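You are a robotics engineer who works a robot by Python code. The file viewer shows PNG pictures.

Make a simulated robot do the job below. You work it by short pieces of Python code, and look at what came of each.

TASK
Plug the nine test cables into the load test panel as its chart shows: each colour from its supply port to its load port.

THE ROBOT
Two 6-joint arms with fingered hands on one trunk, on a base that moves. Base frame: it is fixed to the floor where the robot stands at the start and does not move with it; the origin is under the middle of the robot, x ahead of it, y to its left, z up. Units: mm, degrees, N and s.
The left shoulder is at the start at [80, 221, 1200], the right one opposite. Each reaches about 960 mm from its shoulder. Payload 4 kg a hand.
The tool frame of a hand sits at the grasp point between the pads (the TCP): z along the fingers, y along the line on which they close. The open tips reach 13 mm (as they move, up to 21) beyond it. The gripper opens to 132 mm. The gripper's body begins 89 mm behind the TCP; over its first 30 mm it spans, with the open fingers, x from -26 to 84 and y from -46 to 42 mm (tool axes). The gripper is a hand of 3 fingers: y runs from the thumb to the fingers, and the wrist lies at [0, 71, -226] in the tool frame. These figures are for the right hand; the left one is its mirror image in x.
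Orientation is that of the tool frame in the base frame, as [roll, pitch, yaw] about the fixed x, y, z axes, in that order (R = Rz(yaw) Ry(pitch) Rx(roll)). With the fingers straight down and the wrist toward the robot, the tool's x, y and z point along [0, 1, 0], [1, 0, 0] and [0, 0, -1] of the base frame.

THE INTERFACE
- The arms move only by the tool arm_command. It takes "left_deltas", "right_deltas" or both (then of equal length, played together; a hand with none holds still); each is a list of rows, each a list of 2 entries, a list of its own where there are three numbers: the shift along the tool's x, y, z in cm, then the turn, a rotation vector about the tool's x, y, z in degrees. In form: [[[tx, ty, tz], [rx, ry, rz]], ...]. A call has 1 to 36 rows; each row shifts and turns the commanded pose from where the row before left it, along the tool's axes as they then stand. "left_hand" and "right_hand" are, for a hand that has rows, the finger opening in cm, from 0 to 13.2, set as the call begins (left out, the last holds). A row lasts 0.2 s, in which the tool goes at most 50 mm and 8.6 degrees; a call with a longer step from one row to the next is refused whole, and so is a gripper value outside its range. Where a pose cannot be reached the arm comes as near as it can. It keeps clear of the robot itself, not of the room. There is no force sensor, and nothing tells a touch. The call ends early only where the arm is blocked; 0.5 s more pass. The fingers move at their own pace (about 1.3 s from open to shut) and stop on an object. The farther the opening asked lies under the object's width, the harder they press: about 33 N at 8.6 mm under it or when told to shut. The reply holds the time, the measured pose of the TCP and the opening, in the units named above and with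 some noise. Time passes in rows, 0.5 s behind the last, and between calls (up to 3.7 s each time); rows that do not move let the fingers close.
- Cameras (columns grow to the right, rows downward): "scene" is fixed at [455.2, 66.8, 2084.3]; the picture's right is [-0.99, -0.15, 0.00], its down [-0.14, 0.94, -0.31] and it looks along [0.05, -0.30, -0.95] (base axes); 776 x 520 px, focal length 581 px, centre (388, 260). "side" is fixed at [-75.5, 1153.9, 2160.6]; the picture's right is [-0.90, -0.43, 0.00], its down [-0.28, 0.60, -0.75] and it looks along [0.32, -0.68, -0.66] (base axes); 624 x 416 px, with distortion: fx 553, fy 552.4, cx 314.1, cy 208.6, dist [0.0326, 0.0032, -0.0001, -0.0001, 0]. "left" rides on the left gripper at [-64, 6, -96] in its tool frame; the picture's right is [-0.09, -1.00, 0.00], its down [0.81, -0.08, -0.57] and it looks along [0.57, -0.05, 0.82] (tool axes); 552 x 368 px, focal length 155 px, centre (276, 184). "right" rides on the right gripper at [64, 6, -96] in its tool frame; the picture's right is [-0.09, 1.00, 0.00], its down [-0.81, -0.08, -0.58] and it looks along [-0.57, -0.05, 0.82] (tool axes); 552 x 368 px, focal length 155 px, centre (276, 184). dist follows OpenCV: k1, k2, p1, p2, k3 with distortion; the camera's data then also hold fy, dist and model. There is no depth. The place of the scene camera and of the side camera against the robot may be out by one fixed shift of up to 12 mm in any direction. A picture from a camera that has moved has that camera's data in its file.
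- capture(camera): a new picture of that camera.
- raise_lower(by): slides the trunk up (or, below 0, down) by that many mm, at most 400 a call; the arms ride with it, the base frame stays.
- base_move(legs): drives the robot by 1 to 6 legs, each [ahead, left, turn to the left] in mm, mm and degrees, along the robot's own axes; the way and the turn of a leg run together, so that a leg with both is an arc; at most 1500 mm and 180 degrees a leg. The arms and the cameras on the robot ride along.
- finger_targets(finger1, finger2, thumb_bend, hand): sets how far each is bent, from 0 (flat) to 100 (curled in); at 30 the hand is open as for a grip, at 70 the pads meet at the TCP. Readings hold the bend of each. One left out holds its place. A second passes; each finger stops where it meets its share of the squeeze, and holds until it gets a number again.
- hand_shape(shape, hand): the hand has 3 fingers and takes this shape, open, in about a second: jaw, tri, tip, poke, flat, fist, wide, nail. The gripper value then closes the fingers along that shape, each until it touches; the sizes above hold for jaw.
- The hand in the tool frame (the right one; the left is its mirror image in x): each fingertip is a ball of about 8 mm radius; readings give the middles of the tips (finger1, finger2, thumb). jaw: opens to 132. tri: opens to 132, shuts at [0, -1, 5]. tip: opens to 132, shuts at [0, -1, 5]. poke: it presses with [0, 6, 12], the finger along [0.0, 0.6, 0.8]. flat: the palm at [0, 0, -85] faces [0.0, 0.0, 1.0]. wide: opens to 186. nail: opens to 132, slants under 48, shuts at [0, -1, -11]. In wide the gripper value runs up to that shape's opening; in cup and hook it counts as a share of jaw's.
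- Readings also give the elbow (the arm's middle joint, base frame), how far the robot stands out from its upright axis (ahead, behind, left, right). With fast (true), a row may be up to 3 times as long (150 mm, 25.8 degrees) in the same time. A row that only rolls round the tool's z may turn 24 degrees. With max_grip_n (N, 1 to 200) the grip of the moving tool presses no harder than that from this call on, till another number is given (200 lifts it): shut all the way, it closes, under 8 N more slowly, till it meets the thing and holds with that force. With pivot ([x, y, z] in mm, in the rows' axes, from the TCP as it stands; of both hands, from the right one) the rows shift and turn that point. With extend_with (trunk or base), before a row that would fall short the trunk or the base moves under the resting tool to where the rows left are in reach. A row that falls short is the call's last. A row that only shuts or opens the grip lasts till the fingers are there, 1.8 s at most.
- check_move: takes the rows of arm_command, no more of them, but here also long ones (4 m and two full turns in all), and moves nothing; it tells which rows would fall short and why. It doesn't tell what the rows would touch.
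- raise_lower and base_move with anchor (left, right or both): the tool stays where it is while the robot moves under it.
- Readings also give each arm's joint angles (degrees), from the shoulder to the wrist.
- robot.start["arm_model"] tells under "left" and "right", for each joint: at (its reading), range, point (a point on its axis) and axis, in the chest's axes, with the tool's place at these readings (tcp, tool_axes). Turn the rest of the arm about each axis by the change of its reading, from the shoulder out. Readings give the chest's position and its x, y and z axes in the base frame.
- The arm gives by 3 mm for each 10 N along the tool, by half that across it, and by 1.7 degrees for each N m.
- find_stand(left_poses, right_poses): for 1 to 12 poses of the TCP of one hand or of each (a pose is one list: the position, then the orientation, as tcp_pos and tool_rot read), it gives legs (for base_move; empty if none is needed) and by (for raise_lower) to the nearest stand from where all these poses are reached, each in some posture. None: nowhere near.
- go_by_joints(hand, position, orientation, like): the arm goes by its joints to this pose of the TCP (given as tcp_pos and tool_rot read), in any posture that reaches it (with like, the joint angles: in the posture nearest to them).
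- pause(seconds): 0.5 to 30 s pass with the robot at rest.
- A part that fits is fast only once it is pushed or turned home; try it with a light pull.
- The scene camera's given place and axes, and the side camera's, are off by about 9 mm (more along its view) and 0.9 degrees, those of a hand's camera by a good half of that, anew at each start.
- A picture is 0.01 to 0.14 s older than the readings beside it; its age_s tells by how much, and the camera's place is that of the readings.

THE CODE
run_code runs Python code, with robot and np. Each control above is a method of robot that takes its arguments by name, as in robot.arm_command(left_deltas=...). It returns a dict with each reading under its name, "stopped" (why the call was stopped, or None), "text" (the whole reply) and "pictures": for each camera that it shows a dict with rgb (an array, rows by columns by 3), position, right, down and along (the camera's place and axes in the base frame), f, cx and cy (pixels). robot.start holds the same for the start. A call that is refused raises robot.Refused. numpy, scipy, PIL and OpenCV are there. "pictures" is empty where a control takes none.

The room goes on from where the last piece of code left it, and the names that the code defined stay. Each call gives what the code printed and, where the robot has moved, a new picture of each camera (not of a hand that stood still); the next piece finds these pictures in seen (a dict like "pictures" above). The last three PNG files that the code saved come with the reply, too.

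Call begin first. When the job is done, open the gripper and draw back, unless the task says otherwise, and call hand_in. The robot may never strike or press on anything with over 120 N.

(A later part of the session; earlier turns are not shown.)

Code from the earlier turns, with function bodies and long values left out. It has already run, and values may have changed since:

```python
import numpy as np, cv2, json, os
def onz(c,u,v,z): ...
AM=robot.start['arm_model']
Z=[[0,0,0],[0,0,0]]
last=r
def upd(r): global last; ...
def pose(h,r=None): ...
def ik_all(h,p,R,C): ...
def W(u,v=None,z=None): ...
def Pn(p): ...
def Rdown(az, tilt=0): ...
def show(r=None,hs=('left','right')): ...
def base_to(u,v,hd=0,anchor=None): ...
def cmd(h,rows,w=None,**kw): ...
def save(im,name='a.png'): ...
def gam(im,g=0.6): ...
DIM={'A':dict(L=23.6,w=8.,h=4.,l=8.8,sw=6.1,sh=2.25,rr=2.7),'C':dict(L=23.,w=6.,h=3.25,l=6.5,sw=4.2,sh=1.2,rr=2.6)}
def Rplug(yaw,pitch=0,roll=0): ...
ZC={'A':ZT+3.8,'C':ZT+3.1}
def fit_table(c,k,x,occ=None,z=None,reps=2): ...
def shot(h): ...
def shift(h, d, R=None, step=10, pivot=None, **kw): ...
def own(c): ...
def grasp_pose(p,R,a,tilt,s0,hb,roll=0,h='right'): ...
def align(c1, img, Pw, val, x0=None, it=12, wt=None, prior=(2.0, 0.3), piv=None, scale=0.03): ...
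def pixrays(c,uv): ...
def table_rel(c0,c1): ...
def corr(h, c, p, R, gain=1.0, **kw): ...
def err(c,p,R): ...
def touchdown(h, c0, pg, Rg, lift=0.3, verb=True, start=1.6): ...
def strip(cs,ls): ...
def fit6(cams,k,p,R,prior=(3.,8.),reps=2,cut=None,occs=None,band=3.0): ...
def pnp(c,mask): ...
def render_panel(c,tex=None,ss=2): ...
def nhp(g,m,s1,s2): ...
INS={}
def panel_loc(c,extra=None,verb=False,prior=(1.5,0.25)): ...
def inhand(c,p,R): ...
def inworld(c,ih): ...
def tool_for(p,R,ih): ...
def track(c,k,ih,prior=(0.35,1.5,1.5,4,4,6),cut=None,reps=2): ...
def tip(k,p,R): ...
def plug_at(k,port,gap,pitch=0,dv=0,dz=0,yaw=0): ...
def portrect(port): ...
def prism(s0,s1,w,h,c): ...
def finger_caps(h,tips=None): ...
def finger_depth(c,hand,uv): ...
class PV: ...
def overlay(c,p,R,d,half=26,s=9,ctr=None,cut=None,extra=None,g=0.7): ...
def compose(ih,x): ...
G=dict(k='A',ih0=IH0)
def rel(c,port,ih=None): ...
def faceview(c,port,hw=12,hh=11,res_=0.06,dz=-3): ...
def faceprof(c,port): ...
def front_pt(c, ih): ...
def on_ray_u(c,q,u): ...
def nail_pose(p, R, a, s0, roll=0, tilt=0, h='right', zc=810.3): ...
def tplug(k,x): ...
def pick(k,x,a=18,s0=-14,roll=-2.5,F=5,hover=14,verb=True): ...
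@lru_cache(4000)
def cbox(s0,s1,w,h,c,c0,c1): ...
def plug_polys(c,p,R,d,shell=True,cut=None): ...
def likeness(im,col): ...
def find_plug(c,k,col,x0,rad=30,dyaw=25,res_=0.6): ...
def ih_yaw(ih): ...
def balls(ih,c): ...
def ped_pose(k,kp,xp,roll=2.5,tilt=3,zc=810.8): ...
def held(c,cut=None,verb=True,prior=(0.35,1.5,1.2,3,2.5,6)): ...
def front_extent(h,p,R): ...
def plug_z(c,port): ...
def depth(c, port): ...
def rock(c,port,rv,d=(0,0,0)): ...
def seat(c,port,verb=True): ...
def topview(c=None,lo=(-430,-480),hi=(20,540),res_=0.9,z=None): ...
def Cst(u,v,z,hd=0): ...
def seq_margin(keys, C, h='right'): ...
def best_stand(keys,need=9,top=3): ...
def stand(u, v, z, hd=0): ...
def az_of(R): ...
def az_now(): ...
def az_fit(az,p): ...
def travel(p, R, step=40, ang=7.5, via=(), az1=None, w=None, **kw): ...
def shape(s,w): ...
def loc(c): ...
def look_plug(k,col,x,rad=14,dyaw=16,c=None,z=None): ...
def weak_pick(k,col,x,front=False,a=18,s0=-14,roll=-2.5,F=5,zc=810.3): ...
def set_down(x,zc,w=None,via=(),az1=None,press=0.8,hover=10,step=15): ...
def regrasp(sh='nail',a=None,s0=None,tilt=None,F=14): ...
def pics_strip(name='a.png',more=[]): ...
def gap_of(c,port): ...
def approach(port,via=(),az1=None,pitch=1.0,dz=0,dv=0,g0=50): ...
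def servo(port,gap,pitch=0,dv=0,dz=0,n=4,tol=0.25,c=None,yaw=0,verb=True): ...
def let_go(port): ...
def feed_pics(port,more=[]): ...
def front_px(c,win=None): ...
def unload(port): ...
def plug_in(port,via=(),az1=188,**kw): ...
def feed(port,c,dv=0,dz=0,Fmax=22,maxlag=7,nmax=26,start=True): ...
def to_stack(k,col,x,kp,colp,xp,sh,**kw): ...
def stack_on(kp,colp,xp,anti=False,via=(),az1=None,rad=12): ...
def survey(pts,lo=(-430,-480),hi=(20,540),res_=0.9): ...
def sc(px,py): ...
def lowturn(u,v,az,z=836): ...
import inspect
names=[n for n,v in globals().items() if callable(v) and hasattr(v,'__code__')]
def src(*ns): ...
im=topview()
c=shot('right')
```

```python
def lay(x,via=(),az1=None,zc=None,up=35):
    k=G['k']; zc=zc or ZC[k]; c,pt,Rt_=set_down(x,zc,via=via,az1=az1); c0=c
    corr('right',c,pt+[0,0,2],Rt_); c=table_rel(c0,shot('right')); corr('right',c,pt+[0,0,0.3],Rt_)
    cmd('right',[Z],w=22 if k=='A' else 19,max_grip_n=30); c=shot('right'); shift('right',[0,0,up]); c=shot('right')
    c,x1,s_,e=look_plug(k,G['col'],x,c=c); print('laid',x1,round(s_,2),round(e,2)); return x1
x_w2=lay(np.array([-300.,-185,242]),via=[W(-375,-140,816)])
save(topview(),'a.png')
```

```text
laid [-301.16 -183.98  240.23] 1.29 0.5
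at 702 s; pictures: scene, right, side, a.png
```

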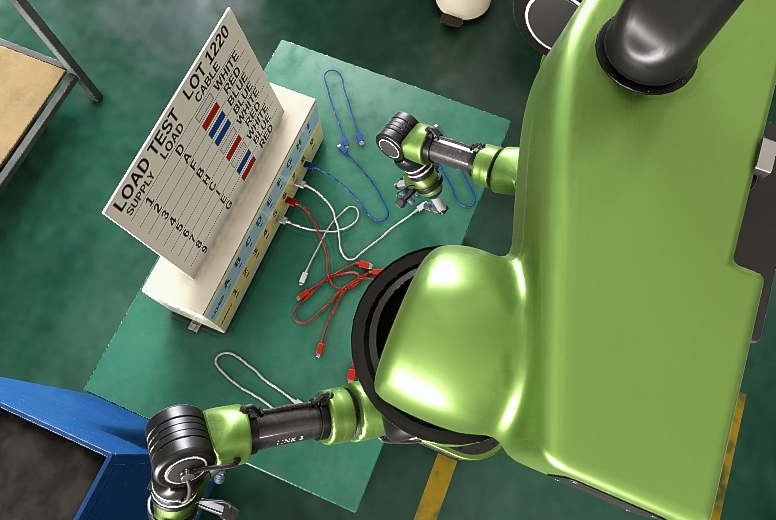

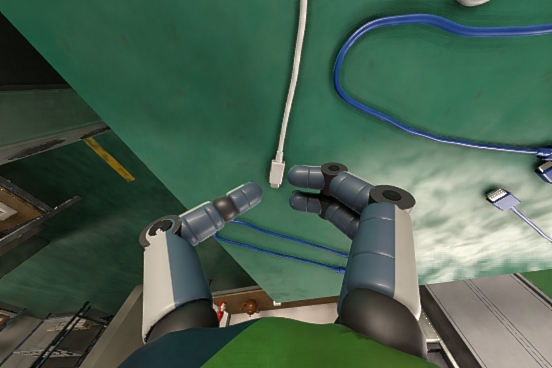

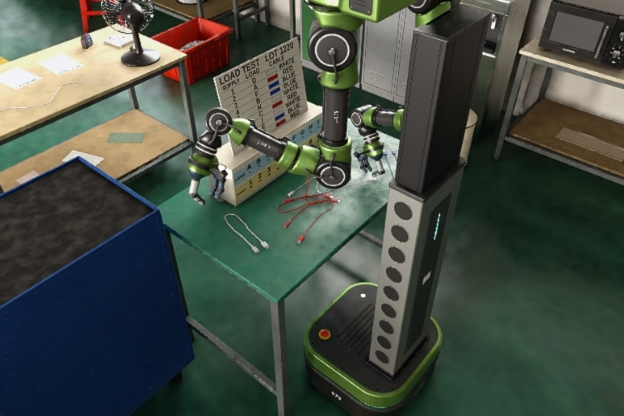

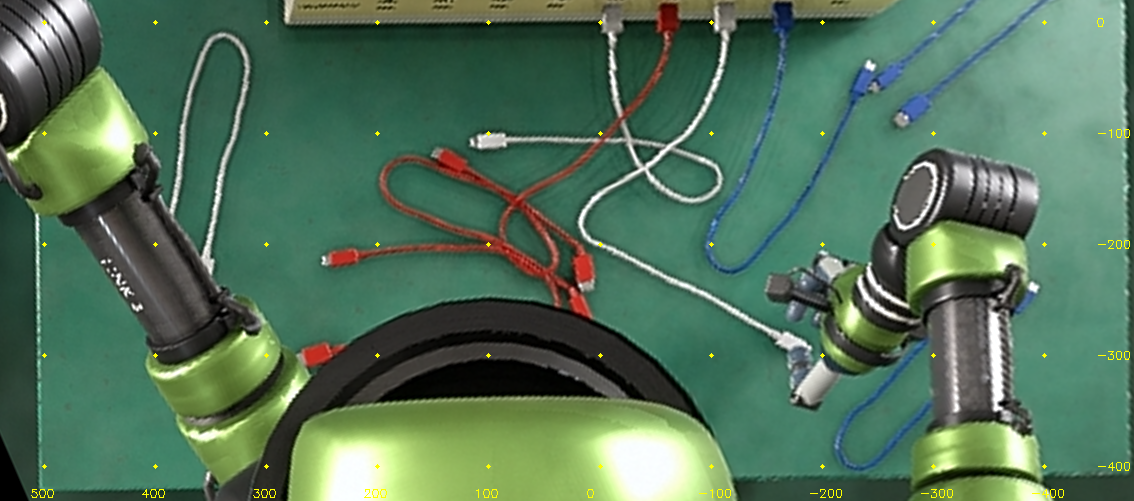

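```python
print(az_now())
shape('nail',32)
im=survey([(-290,-60,850,50),(-255,15,850,25),(-200,90,860,10)],lo=(-340,-120),hi=(-60,280),res_=0.4); save(im,'a.png'); show()
```

```text
74.20926365495947
t 707.6 stopped None base [282.8, -201.5, -15.0] chest [283.3, -205.0, 1586.0]
  left panel [-189.64  539.51 1115.9 ] rot [-179.9, -0.1, -16.1] w 29.9 q [35.5, -7.4, 0.0, 126.4, -31.1, -91.9, -135.2]
  right panel [-200.22   90.9   860.7 ] rot [179.8, 0.0, -4.6] w 31.5 q [-33.9, -7.5, 0.0, 82.9, 40.8, -63.9, 98.6]
at 708 s; pictures: scene, right, side, a.png
```

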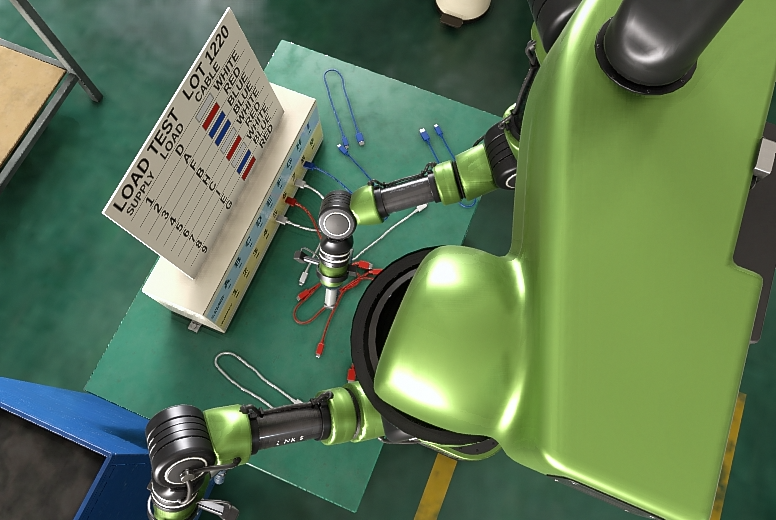

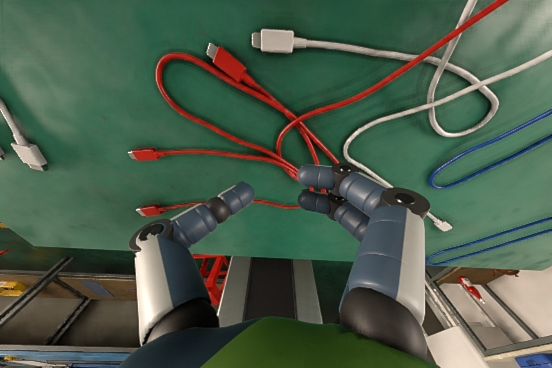

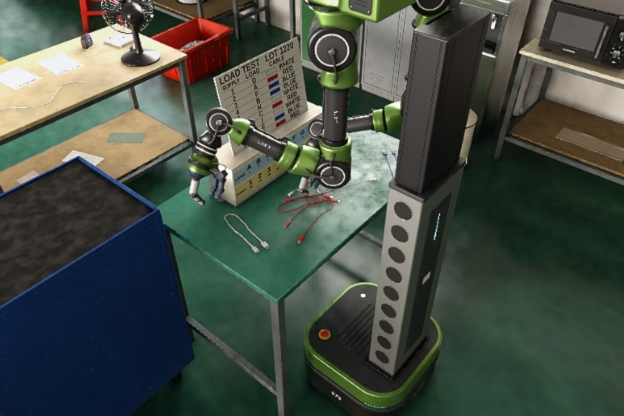

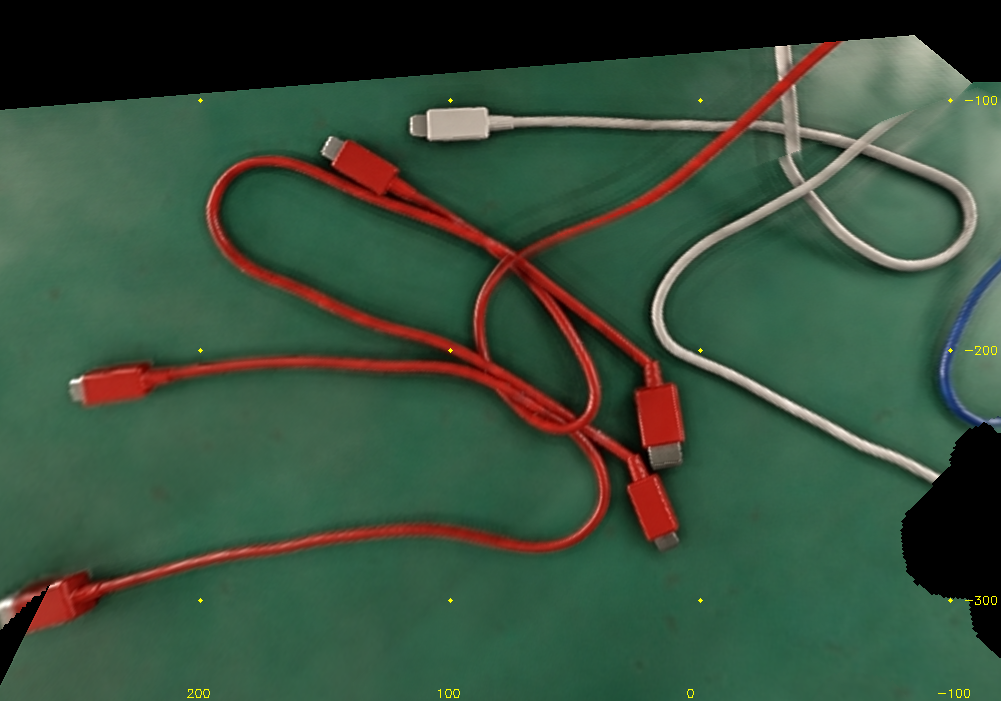

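```python
print({k:v for k,v in last.items() if k not in('pictures','text') and not k.startswith(('left','right'))})
keys=[(-304,272,800,-59),(-304,272,845,-59),(-214,247,830,-65),(-214,247,805,-65),(-320,160,835,10)]
for u in(-560,-660,-760):
    for v in (190,300,400,500):
        print(u,v,[round(seq_margin(keys,Cst(u,v,z,hd))) for z in(1470,1580) for hd in(0,20,40,-20)])
keys2=[(-320,160,835,10),(-330,0,835,80),(-310,-150,835,120),(-290,-300,860,150),(-280,-400,950,160)]
for u in(-530,-600,-660):
    for v in (-100,0,100,190):
        print(u,v,[round(seq_margin(keys2,Cst(u,v,z,hd))) for z in(1470,1580) for hd in(0,)])
```

```text
{'stopped': None, 'time': 707.6, 'trunk travel left (down, up)': [-839.0, 1.0], 'robot x, y, heading': [282.8, -201.5, -15.0], 'stands out': [416.0, 290.0, 536.0, 320.0], 'chest position': [283.3, -205.0, 1586.0], 'chest axes': [[0.9656, -0.2602, -0.001], [0.2602, 0.9656, -0.0004], [0.001, 0.0001, 1.0]]}
-560 190 [-13, -48, -57, -24, -16, -60, -72, -32]
-560 300 [-43, -50, -7, -46, -55, -64, -7, -59]
-560 400 [0, -3, -85, 7, 3, 12, -5, 13]
-560 500 [-7, -12, -10, -2, 10, 5, -17, 14]
-660 190 [-29, -27, -36, -36, -38, -35, -47, -50]
-660 300 [-9, -11, -8, -6, -9, -12, -8, -6]
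-660 400 [7, 1, -8, 10, 20, 16, 9, 22]
-660 500 [-2, -9, -13, 2, 14, 9, 4, 20]
-760 190 [-39, -39, -47, -46, -99, -51, -59, -99]
-760 300 [-2, -1, 7, 2, 0, 2, 18, -99]
-760 400 [10, 4, -4, 15, 26, 20, 13, -99]
-760 500 [3, -3, -9, 9, 21, 14, 10, -99]
-530 -100 [-13, 2]
-530 0 [-13, 5]
-530 100 [-6, 10]
-530 190 [-9, 8]
-600 -100 [-15, 4]
-600 0 [-15, 4]
-600 100 [-8, 8]
-600 190 [-13, 5]
-660 -100 [-15, 5]
-660 0 [-15, 4]
-660 100 [-10, 8]
-660 190 [-14, 4]
at 708 s; pictures: none, as the robot has not moved
```

```python
shift('right',[0,0,40],step=30)
base_to(-740,76); base_to(-740,400); show()
x_r3A=np.array([-304.,272,103]); x_r3C=np.array([-214.,247,97])
travel(W(-295,255,860),Rdown(-59),az1=-59); c=shot('right')
c,x_r3A,s_,e=look_plug('A','r',x_r3A,rad=22,dyaw=24,c=c); print(x_r3A,s_,e)
save(np.hstack([overlay(c,*tplug('A',x_r3A),DIM['A'],half=30,s=6)]),'a.png'); show()
```

```text
t 714.5 stopped None base [156.4, 172.2, -14.9] chest [160.5, 169.7, 1586.3]
  left panel [-406.83  872.35 1115.2 ] rot [180.0, -0.1, -16.1] w 29.9 q [35.4, -7.3, 0.0, 126.3, -31.1, -91.9, -135.2]
  right panel [-415.67  422.24  900.7 ] rot [179.7, 0.0, -4.5] w 31.5 q [-33.9, -9.3, 0.0, 91.6, 38.9, -69.2, 103.4]
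[-304.41  271.14  105.62] 1.2652678 0.5527116813291859
t 717.5 stopped None base [156.4, 172.1, -14.9] chest [160.8, 168.5, 1585.7]
  left panel [-405.63  871.32 1116.  ] rot [-179.9, -0.1, -16.1] w 29.9 q [35.5, -7.4, 0.0, 126.4, -31.0, -91.9, -135.2]
  right panel [-294.65  253.98  858.8 ] rot [-179.8, 0.4, -73.8] w 31.5 q [-6.7, -7.7, 0.0, 82.8, 24.8, -40.3, 141.6]
at 717 s; pictures: scene, right, left, side, a.png
```

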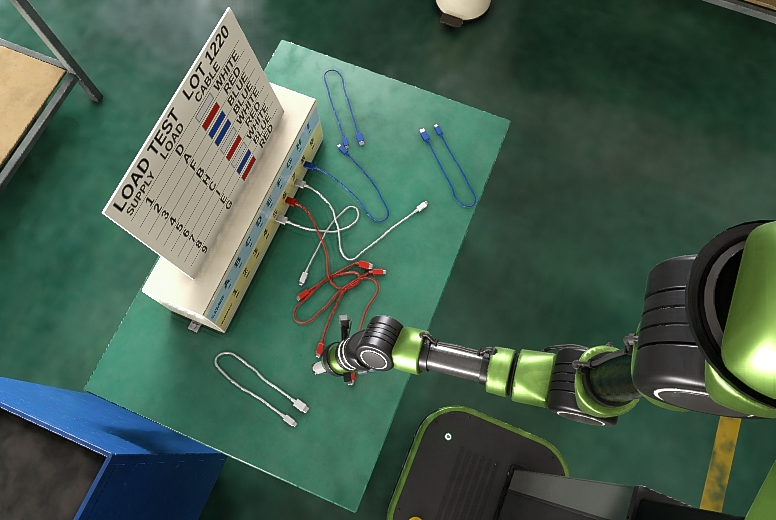

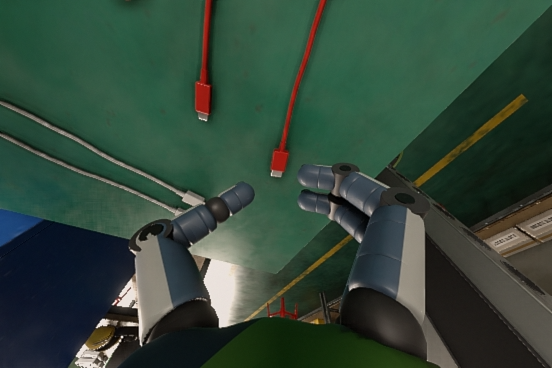

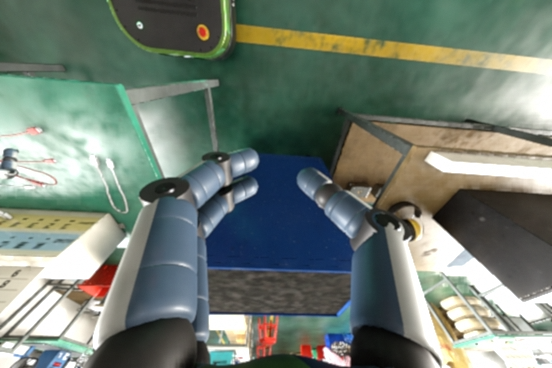

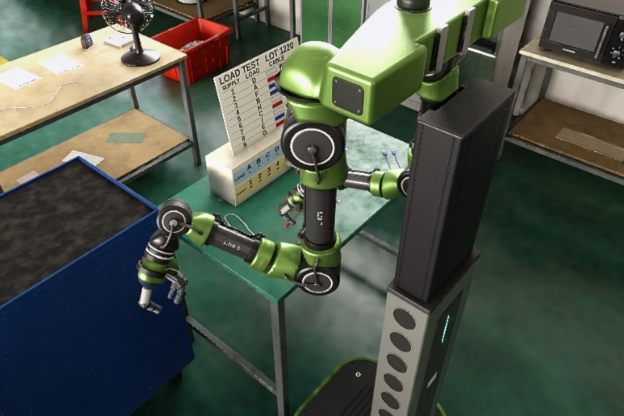

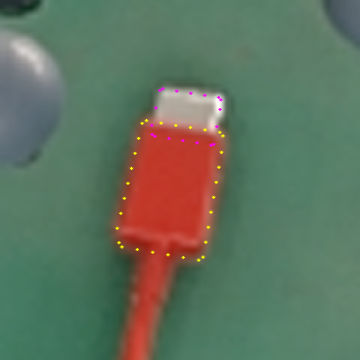

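```python
ok=to_stack('A','r',x_r3A,'C','r',x_r3C,'jaw'); print(ok, az_now()); show()
```

```text
pick [-304.44  269.28  105.5 ] sc 1.27 z 0.5 [0.21 0.15 0.44] w 11.5 10.1 fit [ 0.95  0.56 -0.75 -1.17 -2.48  4.89] 1.12
stack: pedestal [-214.06  244.47   98.72] sc 1.30 err [-0.43 -0.12  0.49] on top [-217.93  245.28  106.89] [1.51 2.  ] dyaw 8 tilt [-14.41   9.54   1.49] 1.41
False -67.59073634504053
t 730.3 stopped None base [156.4, 172.1, -14.9] chest [160.5, 167.7, 1586.6]
  left panel [-406.31  870.   1116.2 ] rot [-179.9, -0.1, -16.1] w 29.9 q [35.5, -7.4, 0.0, 126.5, -31.0, -91.9, -135.3]
  right panel [-208.25  225.31  805.2 ] rot [-179.1, -3.2, -82.4] w 20.1 q [-4.3, 8.6, 0.0, 54.1, 23.7, -24.3, 142.3]
at 730 s; pictures: scene, right, side, a.png
```

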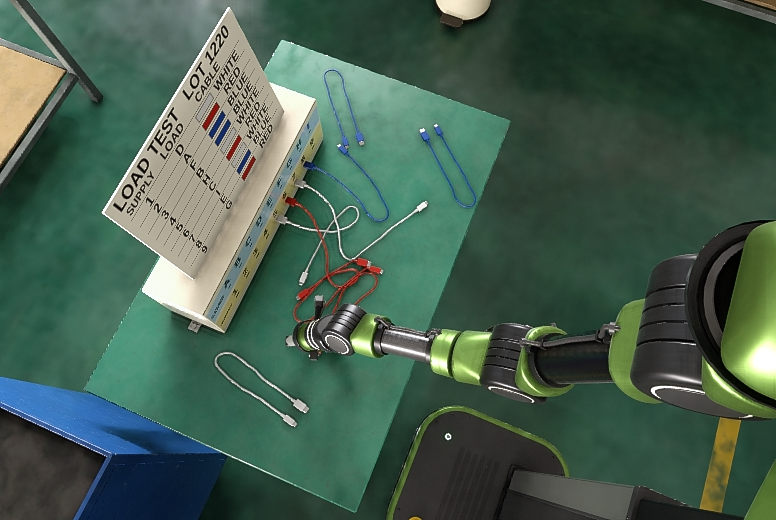

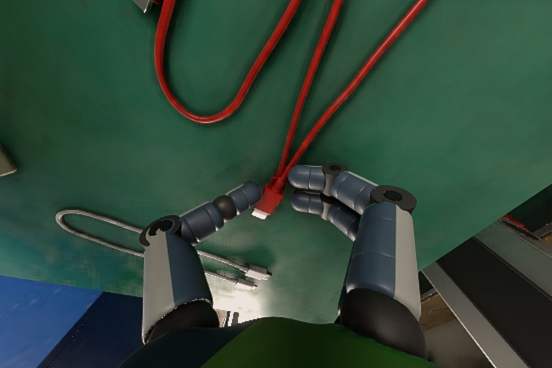

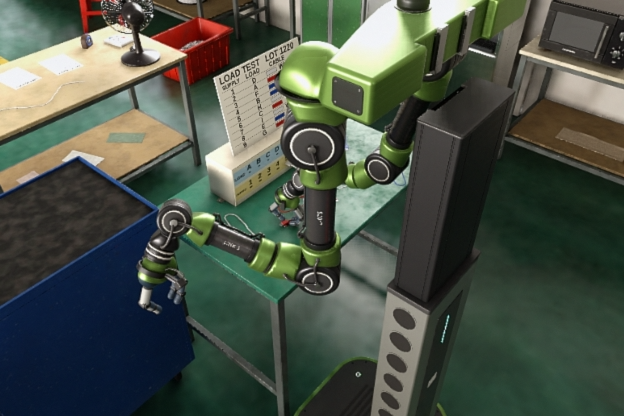

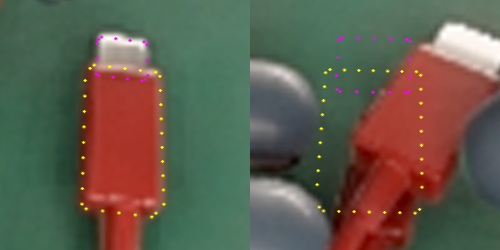

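```python
c=G['cs']; zc=G['zs']; print(zc, G['ih'], ih_yaw(G['ih']))
best=[]
for yaw in (66,74,82):
    x0=np.array([-204.,248,yaw]); xs,e=fit_table(c,'A',x0,z=zc,occ=own(c)); best.append((e,xs)); print(xs,e)
e,xs=min(best,key=lambda t:t[0])
p6,R6,x6,e6=fit6([c],'A',W(xs[0],xs[1],zc),Rplug(xs[2]),prior=(1.5,1.5,1.5,8,8,4),occs=[own(c)]); print(x6,e6)
save(np.hstack([overlay(c,p6,R6,None,half=35,s=8),overlay(c,p6,R6,DIM['A'],half=35,s=8)]),'a.png')
```

```text
810.15 (array([-19.98,  -1.44,  -5.74]), array([[-0.97, -0.23,  0.06],
       [-0.24,  0.97, -0.01],
       [-0.05, -0.03, -1.  ]])) 13.64999259388292
[-203.94  248.11   66.8 ] 1.49030038808177
[-204.79  251.73   79.24] 0.9195772621085281
[-204.15  251.76   83.8 ] 1.1026265758427731
[ 0.65  0.24 -0.61  0.36  0.26  0.18] 0.917587420028579
at 730 s; pictures: a.png
```

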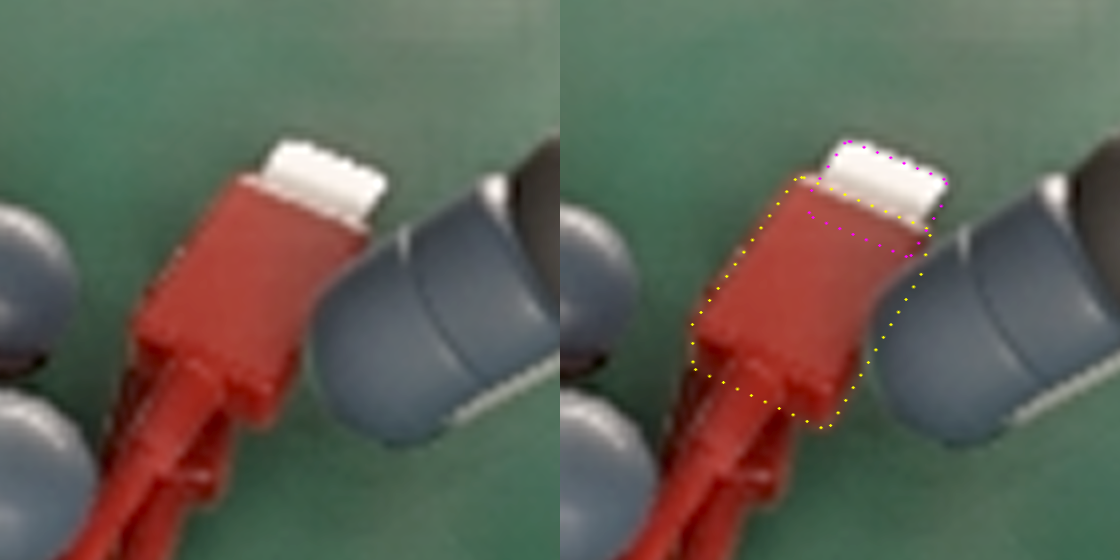

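```python
G['xs']=np.array([-204.7,252.0,79.3])
regrasp('jaw',s0=-15.5,a=14); pics_strip(); print(az_now(),ih_yaw(G['ih'])); show()
```

```text
Traceback (most recent call last):
  File "code104", line 2, in <module>
    regrasp('jaw',s0=-15.5,a=14); pics_strip(); print(az_now(),ih_yaw(G['ih'])); show()
    ~~~~~~~^^^^^^^^^^^^^^^^^^^^^
  File "code73", line 117, in regrasp
    shift('right',[0,0,22]); travel(pg+[0,0,30],Rg); shape(sh,w+3); move('right',pg+[0,0,12],Rg); c0=c1=loc(shot('right')); xs,e=fit_table(c1,k,xs,z=zc); pg,Rg=gp(xs)
                             ~~~~~~^^^^^^^^^^^^^^^^
  File "code73", line 52, in travel
    if worst<1 or gap<-3: raise RuntimeError(f'travel: joint margin {worst:.1f}, clearance {gap:.0f}, az {a0:.0f}->{a1:.0f}, q={q}')
                          ^^^^^^^^^^^^^^^^^^^^^^^^^^^^^^^^^^^^^^^^^^^^^^^^^^^^^^^^^^^^^^^^^^^^^^^^^^^^^^^^^^^^^^^^^^^^^^^^^^^^^^^^^^
RuntimeError: travel: joint margin -999.0, clearance 108, az -68->273, q=[  -5.05    6.96    0.     64.17    3.2   -32.86 -179.18]
at 731 s; pictures: scene, right, side
```

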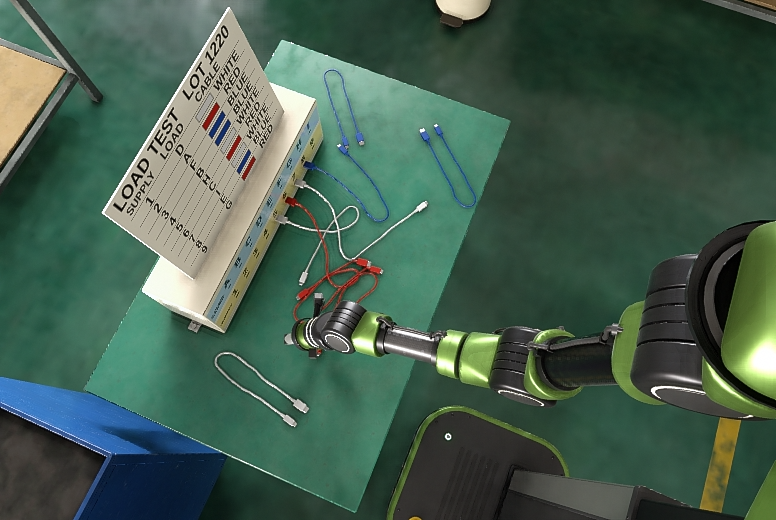

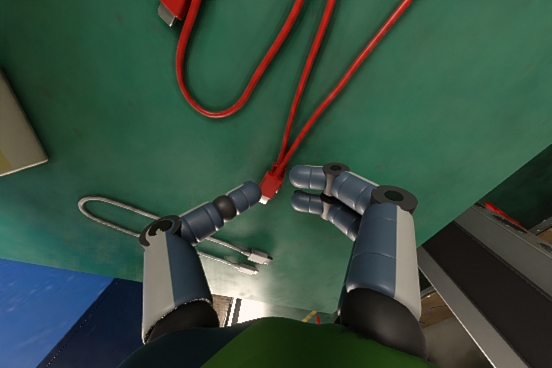

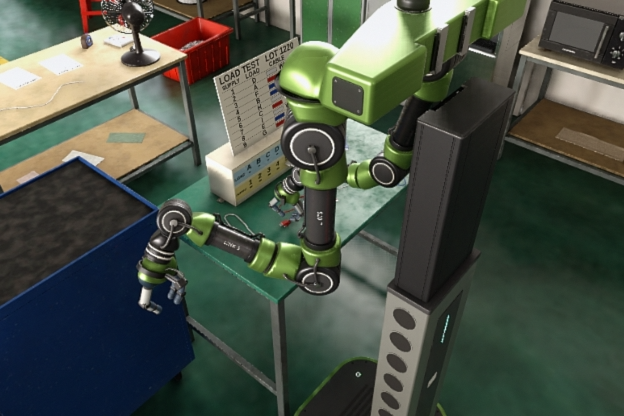

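```python
xs=G['xs']; ps,Rs=W(xs[0],xs[1],G['zs']),Rplug(xs[2]); pg,Rg=grasp_pose(ps,Rs,14,3,-15.5,0,2.5)
print(Pn(pg),az_of(Rg), AM['right']['range'])
for u in(-660,-720):
    for v in (400,450,500,550,600):
        o=[]
        for z in(1520,1586):
            for hd in(0,-20):
                s=[t[1] for dz in (0,30) for t in ik_all('right',pg+[0,0,dz],Rg,Cst(u,v,z,hd)) if t[1][5]<0 and abs(t[1][0])<107]
                o.append([np.round(q[[0,3,5,6]]).astype(int).tolist() for q in s[:1]])
        print(u,v,o)
cl=shot('left'); 
for px in[(410,145),(340,112),(550,120),(325,157),(350,270),(218,80)]:
    print(px,[np.round(Pn(onz(cl,*px,z))[:2]).tolist() for z in(0,750,900,980)])
save(cv2.resize(cl['rgb'],None,fx=2,fy=2),'a.png')
```

```text
[-205.9   230.59  814.24] -86.81773356063832 [[-107.0, 107.0], [-66.0, 124.0], [0.0, 0.0], [2.0, 147.0], [-164.0, 164.0], [-115.0, 115.0], [-172.0, 172.0]]
-660 400 [[[-6, 87, -41, -176]], [[-27, 73, -40, -176]], [[-6, 71, -29, -177]], [[-27, 54, -26, -176]]]
-660 450 [[[3, 87, -42, 170]], [[-20, 74, -40, 173]], [[3, 71, -30, 166]], [[-20, 55, -27, 169]]]
-660 500 [[[12, 86, -44, 157]], [[-12, 73, -41, 163]], [[12, 70, -32, 151]], [[-12, 54, -28, 156]]]
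-660 550 [[[20, 84, -47, 146]], [[-5, 71, -43, 153]], [[20, 67, -36, 138]], [[-5, 51, -30, 143]]]
-660 600 [[[28, 81, -50, 137]], [[1, 68, -45, 144]], [[28, 64, -39, 128]], [[1, 46, -32, 132]]]
-720 400 [[[-5, 77, -40, -178]], [[-26, 59, -36, -177]], [[-5, 59, -27, -179]], [[-26, 32, -18, -179]]]
-720 450 [[[2, 78, -41, 171]], [[-20, 60, -37, 173]], [[2, 60, -28, 166]], [[-20, 33, -20, 165]]]
-720 500 [[[10, 77, -43, 160]], [[-13, 59, -38, 163]], [[10, 58, -30, 152]], [[-13, 32, -21, 150]]]
-720 550 [[[17, 74, -45, 150]], [[-7, 57, -39, 153]], [[17, 55, -32, 140]], [[-7, 26, -21, 134]]]
-720 600 [[[24, 71, -47, 141]], [[-1, 53, -40, 144]], [[24, 51, -34, 130]], [[-1, 38, -31, 137]]]
(410, 145) [[-79.0, 2003.0], [-321.0, 1297.0], [-370.0, 1155.0], [-395.0, 1080.0]]
(340, 112) [[-277.0, 1351.0], [-396.0, 1049.0], [-420.0, 989.0], [-433.0, 957.0]]
(550, 120) [[-348.0, 2939.0], [-423.0, 1652.0], [-438.0, 1395.0], [-446.0, 1257.0]]
(325, 157) [[80.0, 1337.0], [-261.0, 1044.0], [-329.0, 985.0], [-365.0, 954.0]]
(350, 270) [[2000.0, 2263.0], [468.0, 1396.0], [162.0, 1222.0], [-2.0, 1129.0]]
(218, 80) [[-402.0, 501.0], [-444.0, 727.0], [-452.0, 772.0], [-457.0, 796.0]]
at 731 s; pictures: a.png
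```

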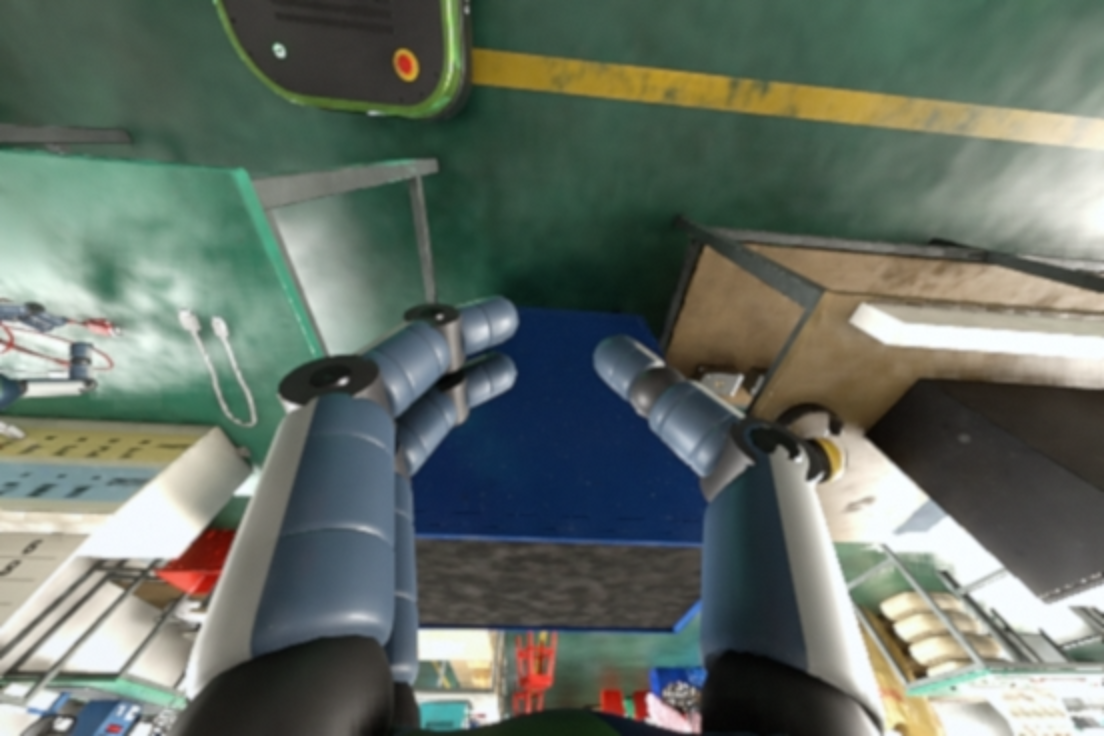

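```python
shift('right',[0,0,15]); base_to(-735,535); 
travel(pg+[0,0,12],Rg,az1=-87); 
regrasp('jaw',s0=-15.5,a=14); pics_strip(); print(az_now(),ih_yaw(G['ih'])); show()
```

```text
regrasp err [-0.06 -0.42 -0.11] w 9.6 fit [ 0.37 -0.18  0.96 -2.39 -1.18  2.75] 0.86 balls [-36.54   8.55   0.   -11.99  13.8    0.62 -20.18 -13.32   1.01]
-88.29073634504051 10.78460472956151
t 746.1 stopped None base [202.1, 293.2, -15.0] chest [203.1, 292.9, 1586.7]
  left panel [-397.3  1000.64 1117.1 ] rot [-179.9, -0.1, -16.1] w 29.9 q [35.5, -7.4, 0.0, 126.5, -31.0, -91.9, -135.3]
  right panel [-205.47  227.7   836.3 ] rot [178.0, 3.5, -103.1] w 9.6 q [14.2, 7.8, 0.0, 61.8, 22.3, -35.2, 150.6]
at 746 s; pictures: scene, right, left, side, a.png
```

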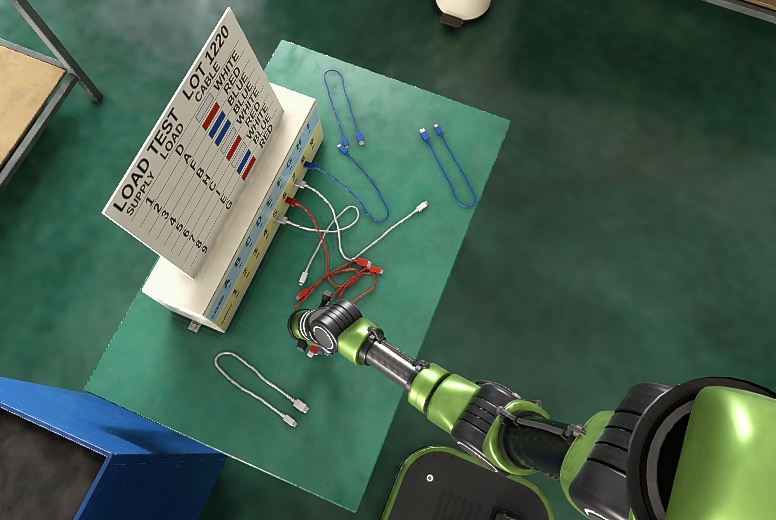

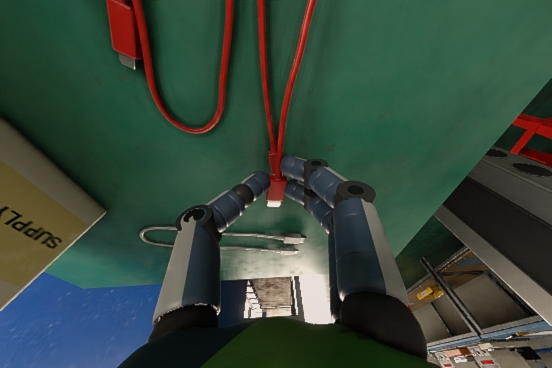

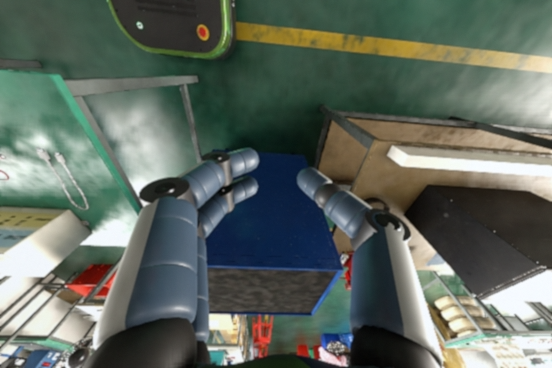

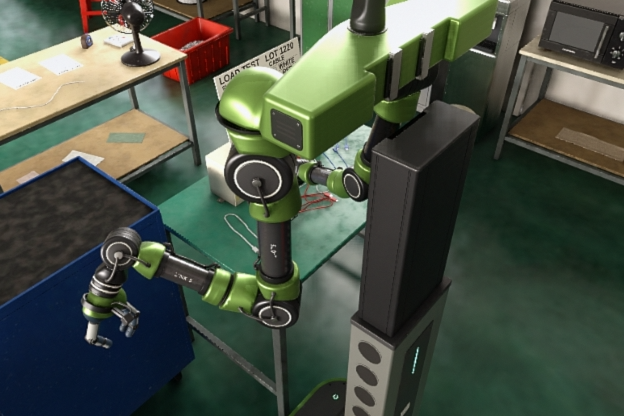

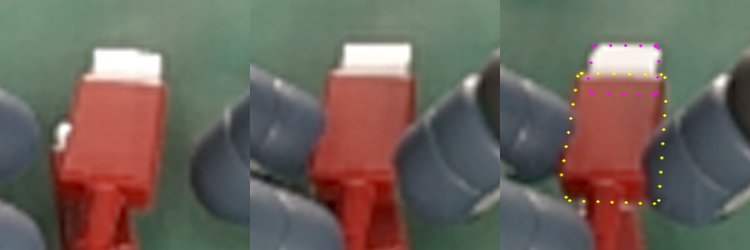

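```python
Lr=Rdown(az_now()).T@pose('right')[1]
def carry(pts,step=20,ang=6):
    # pts: (u,v,z,az); keeps the tool's lean
    L=Rdown(az_now()).T@pose('right')[1]
    return travel(W(*pts[-1][:3]),Rdown(pts[-1][3])@L,via=[(W(*p[:3]),p[3]) for p in pts[:-1]],az1=pts[-1][3],step=step,ang=ang)
carry([(-290,225,842,-55),(-355,150,842,-5)])
keys2=[(-355,150,842,-5),(-365,0,836,60),(-345,-150,836,100),(-320,-300,836,125),(-300,-420,860,150),(-280,-420,960,160)]
for u in(-600,-660,-735):
    print(u,[(v,round(seq_margin(keys2,Cst(u,v,1586,0)))) for v in (-100,0,100,200,300)])
save(topview(),'a.png')
```

```text
-600 [(-100, 5), (0, 5), (100, 6), (200, 10), (300, 5)]
-660 [(-100, 7), (0, 4), (100, 5), (200, 8), (300, -99)]
-735 [(-100, 7), (0, 6), (100, 6), (200, 4), (300, -99)]
at 750 s; pictures: scene, right, side, a.png
```

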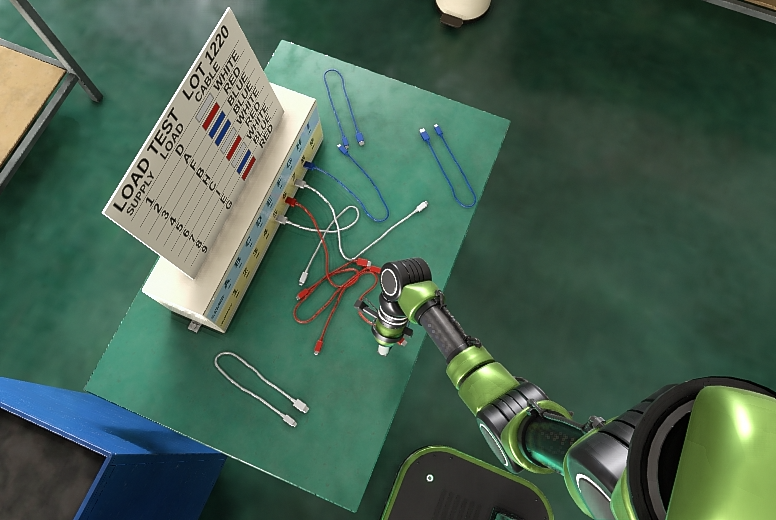

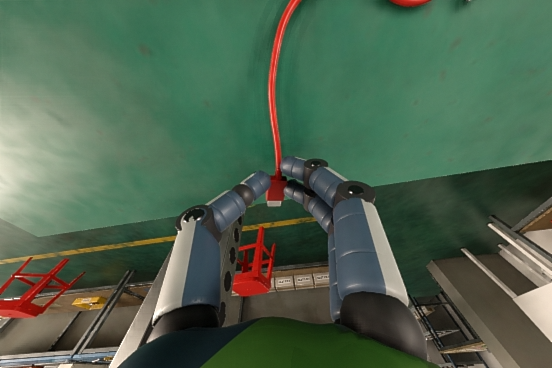

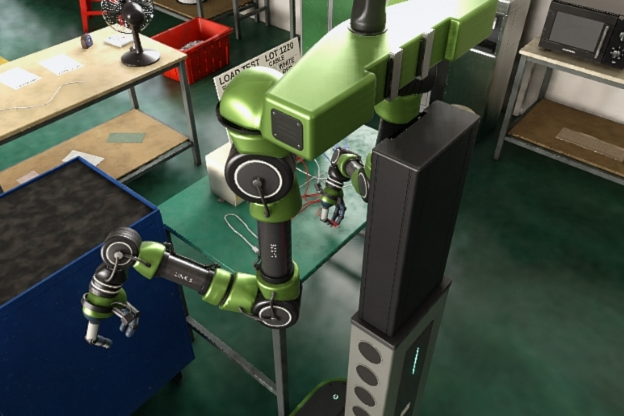

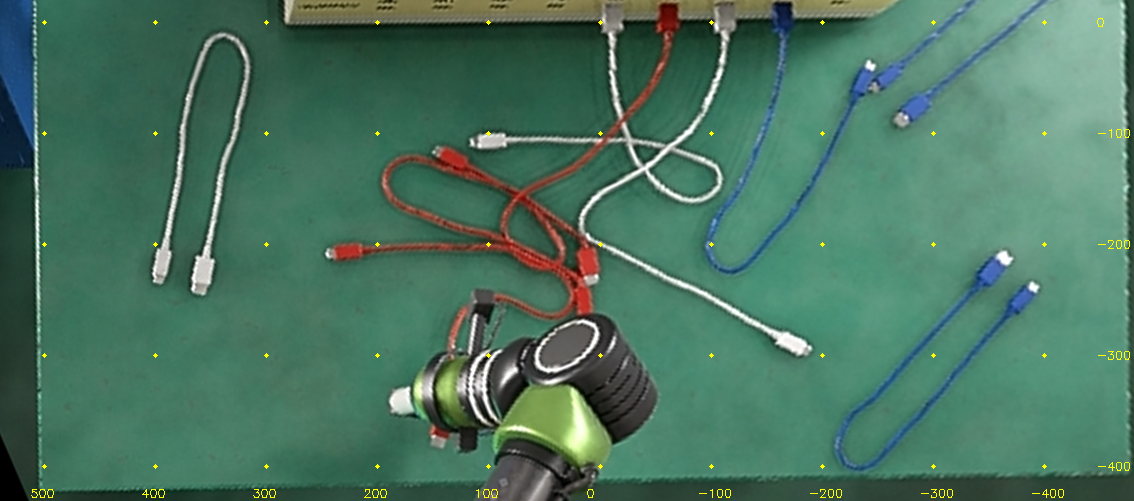

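```python
base_to(-735,130,anchor='right'); print(last['stopped']); base_to(-660,130,anchor='right'); show()
carry([(-385,40,838,40),(-375,-80,836,80),(-350,-190,836,100)])
im=topview(); save(im,'a.png'); show()
```

```text
None
t 761.1 stopped None base [166.6, -110.3, -14.8] chest [167.0, -112.4, 1586.9]
  left panel [-327.62  599.74 1115.9 ] rot [-179.9, -0.2, -16.0] w 29.9 q [35.5, -7.4, 0.0, 126.4, -31.1, -91.9, -135.2]
  right panel [-356.21  146.47  841.9 ] rot [177.9, 3.4, -19.5] w 9.7 q [-36.8, -9.4, 0.0, 81.8, 37.6, -53.7, 114.8]
t 766.3 stopped None base [166.6, -110.3, -14.8] chest [167.5, -113.7, 1587.0]
  left panel [-327.21  600.16 1116.3 ] rot [-179.9, -0.1, -16.0] w 29.9 q [35.5, -7.4, 0.0, 126.4, -31.1, -91.9, -135.2]
  right panel [-350.25 -189.46  836.7 ] rot [178.1, 3.6, 85.2] w 9.7 q [14.3, -7.6, 0.0, 79.1, -18.1, -105.3, -22.6]
at 766 s; pictures: scene, right, left, side, a.png
```

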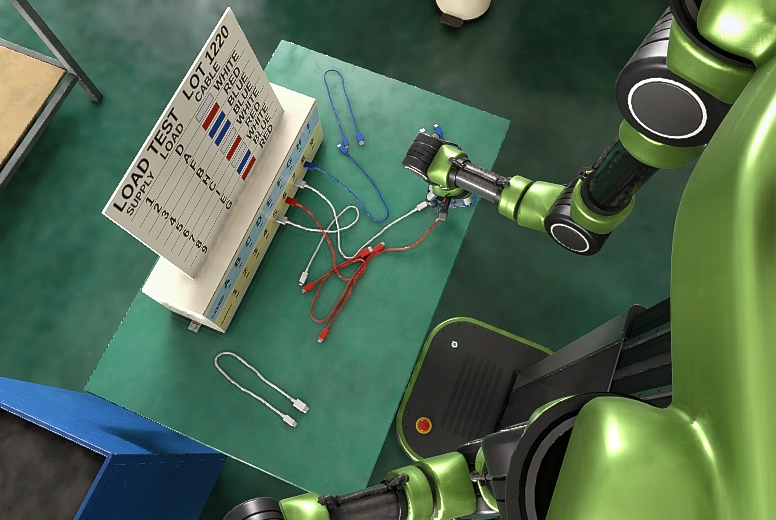

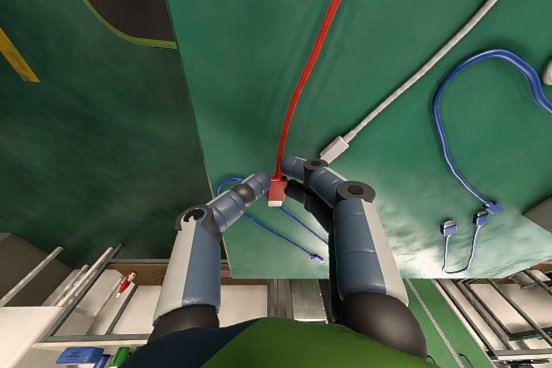

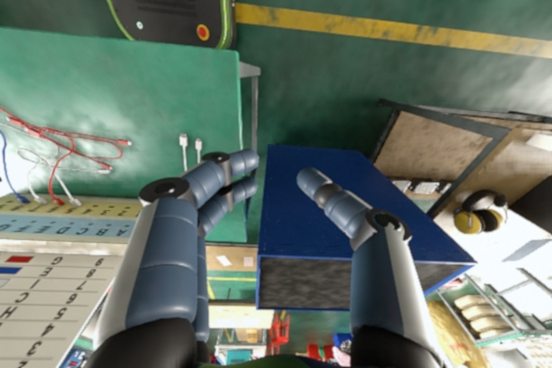

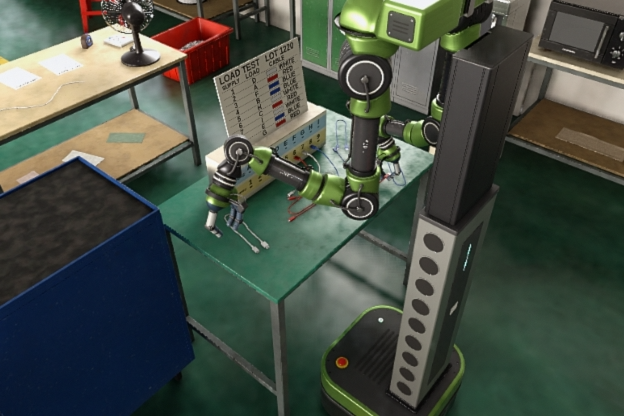

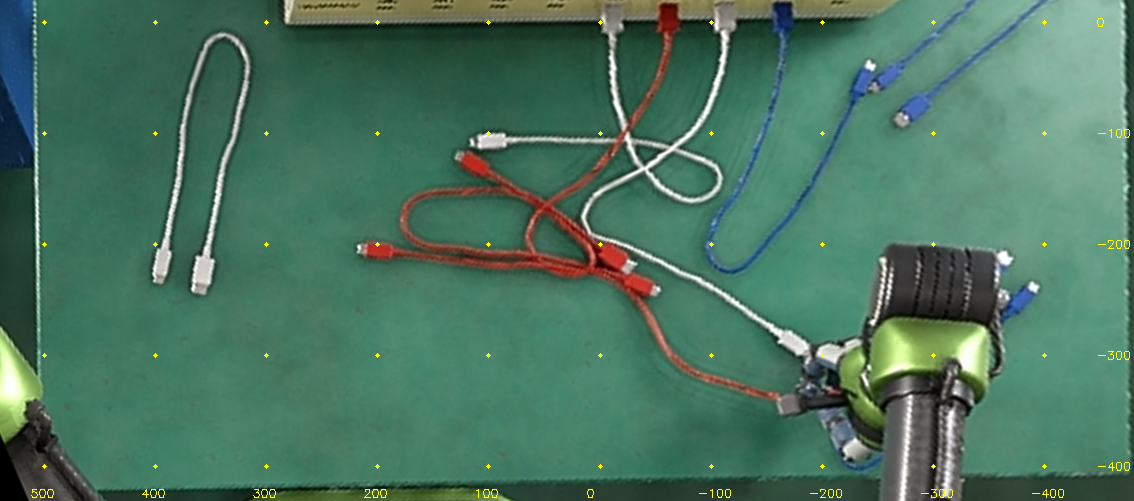

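```python
upd(robot.hand_shape(shape='poke',hand='left')); print(last['left_fingertips'],{k:v for k,v in last.items() if k.startswith('left')})
cl=shot('left'); save(cv2.resize(cl['rgb'][::-1,::-1],None,fx=2,fy=2),'a.png')
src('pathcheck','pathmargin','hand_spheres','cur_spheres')
```

```text
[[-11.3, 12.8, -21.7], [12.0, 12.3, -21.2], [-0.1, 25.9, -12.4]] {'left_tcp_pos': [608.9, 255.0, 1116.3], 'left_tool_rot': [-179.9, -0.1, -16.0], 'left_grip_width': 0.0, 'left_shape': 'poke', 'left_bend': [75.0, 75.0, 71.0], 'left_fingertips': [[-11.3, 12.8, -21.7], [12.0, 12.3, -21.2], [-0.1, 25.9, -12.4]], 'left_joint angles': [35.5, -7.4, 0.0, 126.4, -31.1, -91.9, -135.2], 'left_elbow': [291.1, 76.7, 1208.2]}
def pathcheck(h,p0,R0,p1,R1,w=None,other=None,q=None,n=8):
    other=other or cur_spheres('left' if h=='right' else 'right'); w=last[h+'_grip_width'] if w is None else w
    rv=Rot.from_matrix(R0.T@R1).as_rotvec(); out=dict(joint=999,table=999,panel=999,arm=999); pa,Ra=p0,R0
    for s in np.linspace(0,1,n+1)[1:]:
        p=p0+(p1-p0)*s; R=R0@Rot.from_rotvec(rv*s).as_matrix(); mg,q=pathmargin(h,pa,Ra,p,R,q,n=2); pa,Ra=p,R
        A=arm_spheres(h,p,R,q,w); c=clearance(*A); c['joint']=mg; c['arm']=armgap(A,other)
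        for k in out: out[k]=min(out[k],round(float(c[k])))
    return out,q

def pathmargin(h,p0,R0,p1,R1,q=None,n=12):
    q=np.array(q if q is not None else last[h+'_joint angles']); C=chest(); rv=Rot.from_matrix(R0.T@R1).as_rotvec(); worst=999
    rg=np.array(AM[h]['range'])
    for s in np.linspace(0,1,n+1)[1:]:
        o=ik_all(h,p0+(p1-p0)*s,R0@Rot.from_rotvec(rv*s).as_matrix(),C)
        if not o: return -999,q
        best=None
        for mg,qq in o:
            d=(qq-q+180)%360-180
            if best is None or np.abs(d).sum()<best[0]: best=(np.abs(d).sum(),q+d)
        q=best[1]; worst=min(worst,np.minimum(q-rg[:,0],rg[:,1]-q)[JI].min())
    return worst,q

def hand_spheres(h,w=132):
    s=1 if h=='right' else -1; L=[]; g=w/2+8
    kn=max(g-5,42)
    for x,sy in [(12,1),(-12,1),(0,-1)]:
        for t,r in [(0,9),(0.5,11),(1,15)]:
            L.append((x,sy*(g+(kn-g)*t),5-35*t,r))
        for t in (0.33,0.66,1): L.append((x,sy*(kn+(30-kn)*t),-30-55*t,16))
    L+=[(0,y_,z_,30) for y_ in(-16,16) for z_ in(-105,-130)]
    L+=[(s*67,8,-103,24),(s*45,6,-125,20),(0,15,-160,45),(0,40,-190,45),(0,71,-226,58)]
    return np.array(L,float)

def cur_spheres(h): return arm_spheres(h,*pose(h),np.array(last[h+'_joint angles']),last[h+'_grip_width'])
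at 768 s; pictures: scene, left, side, a.png
```

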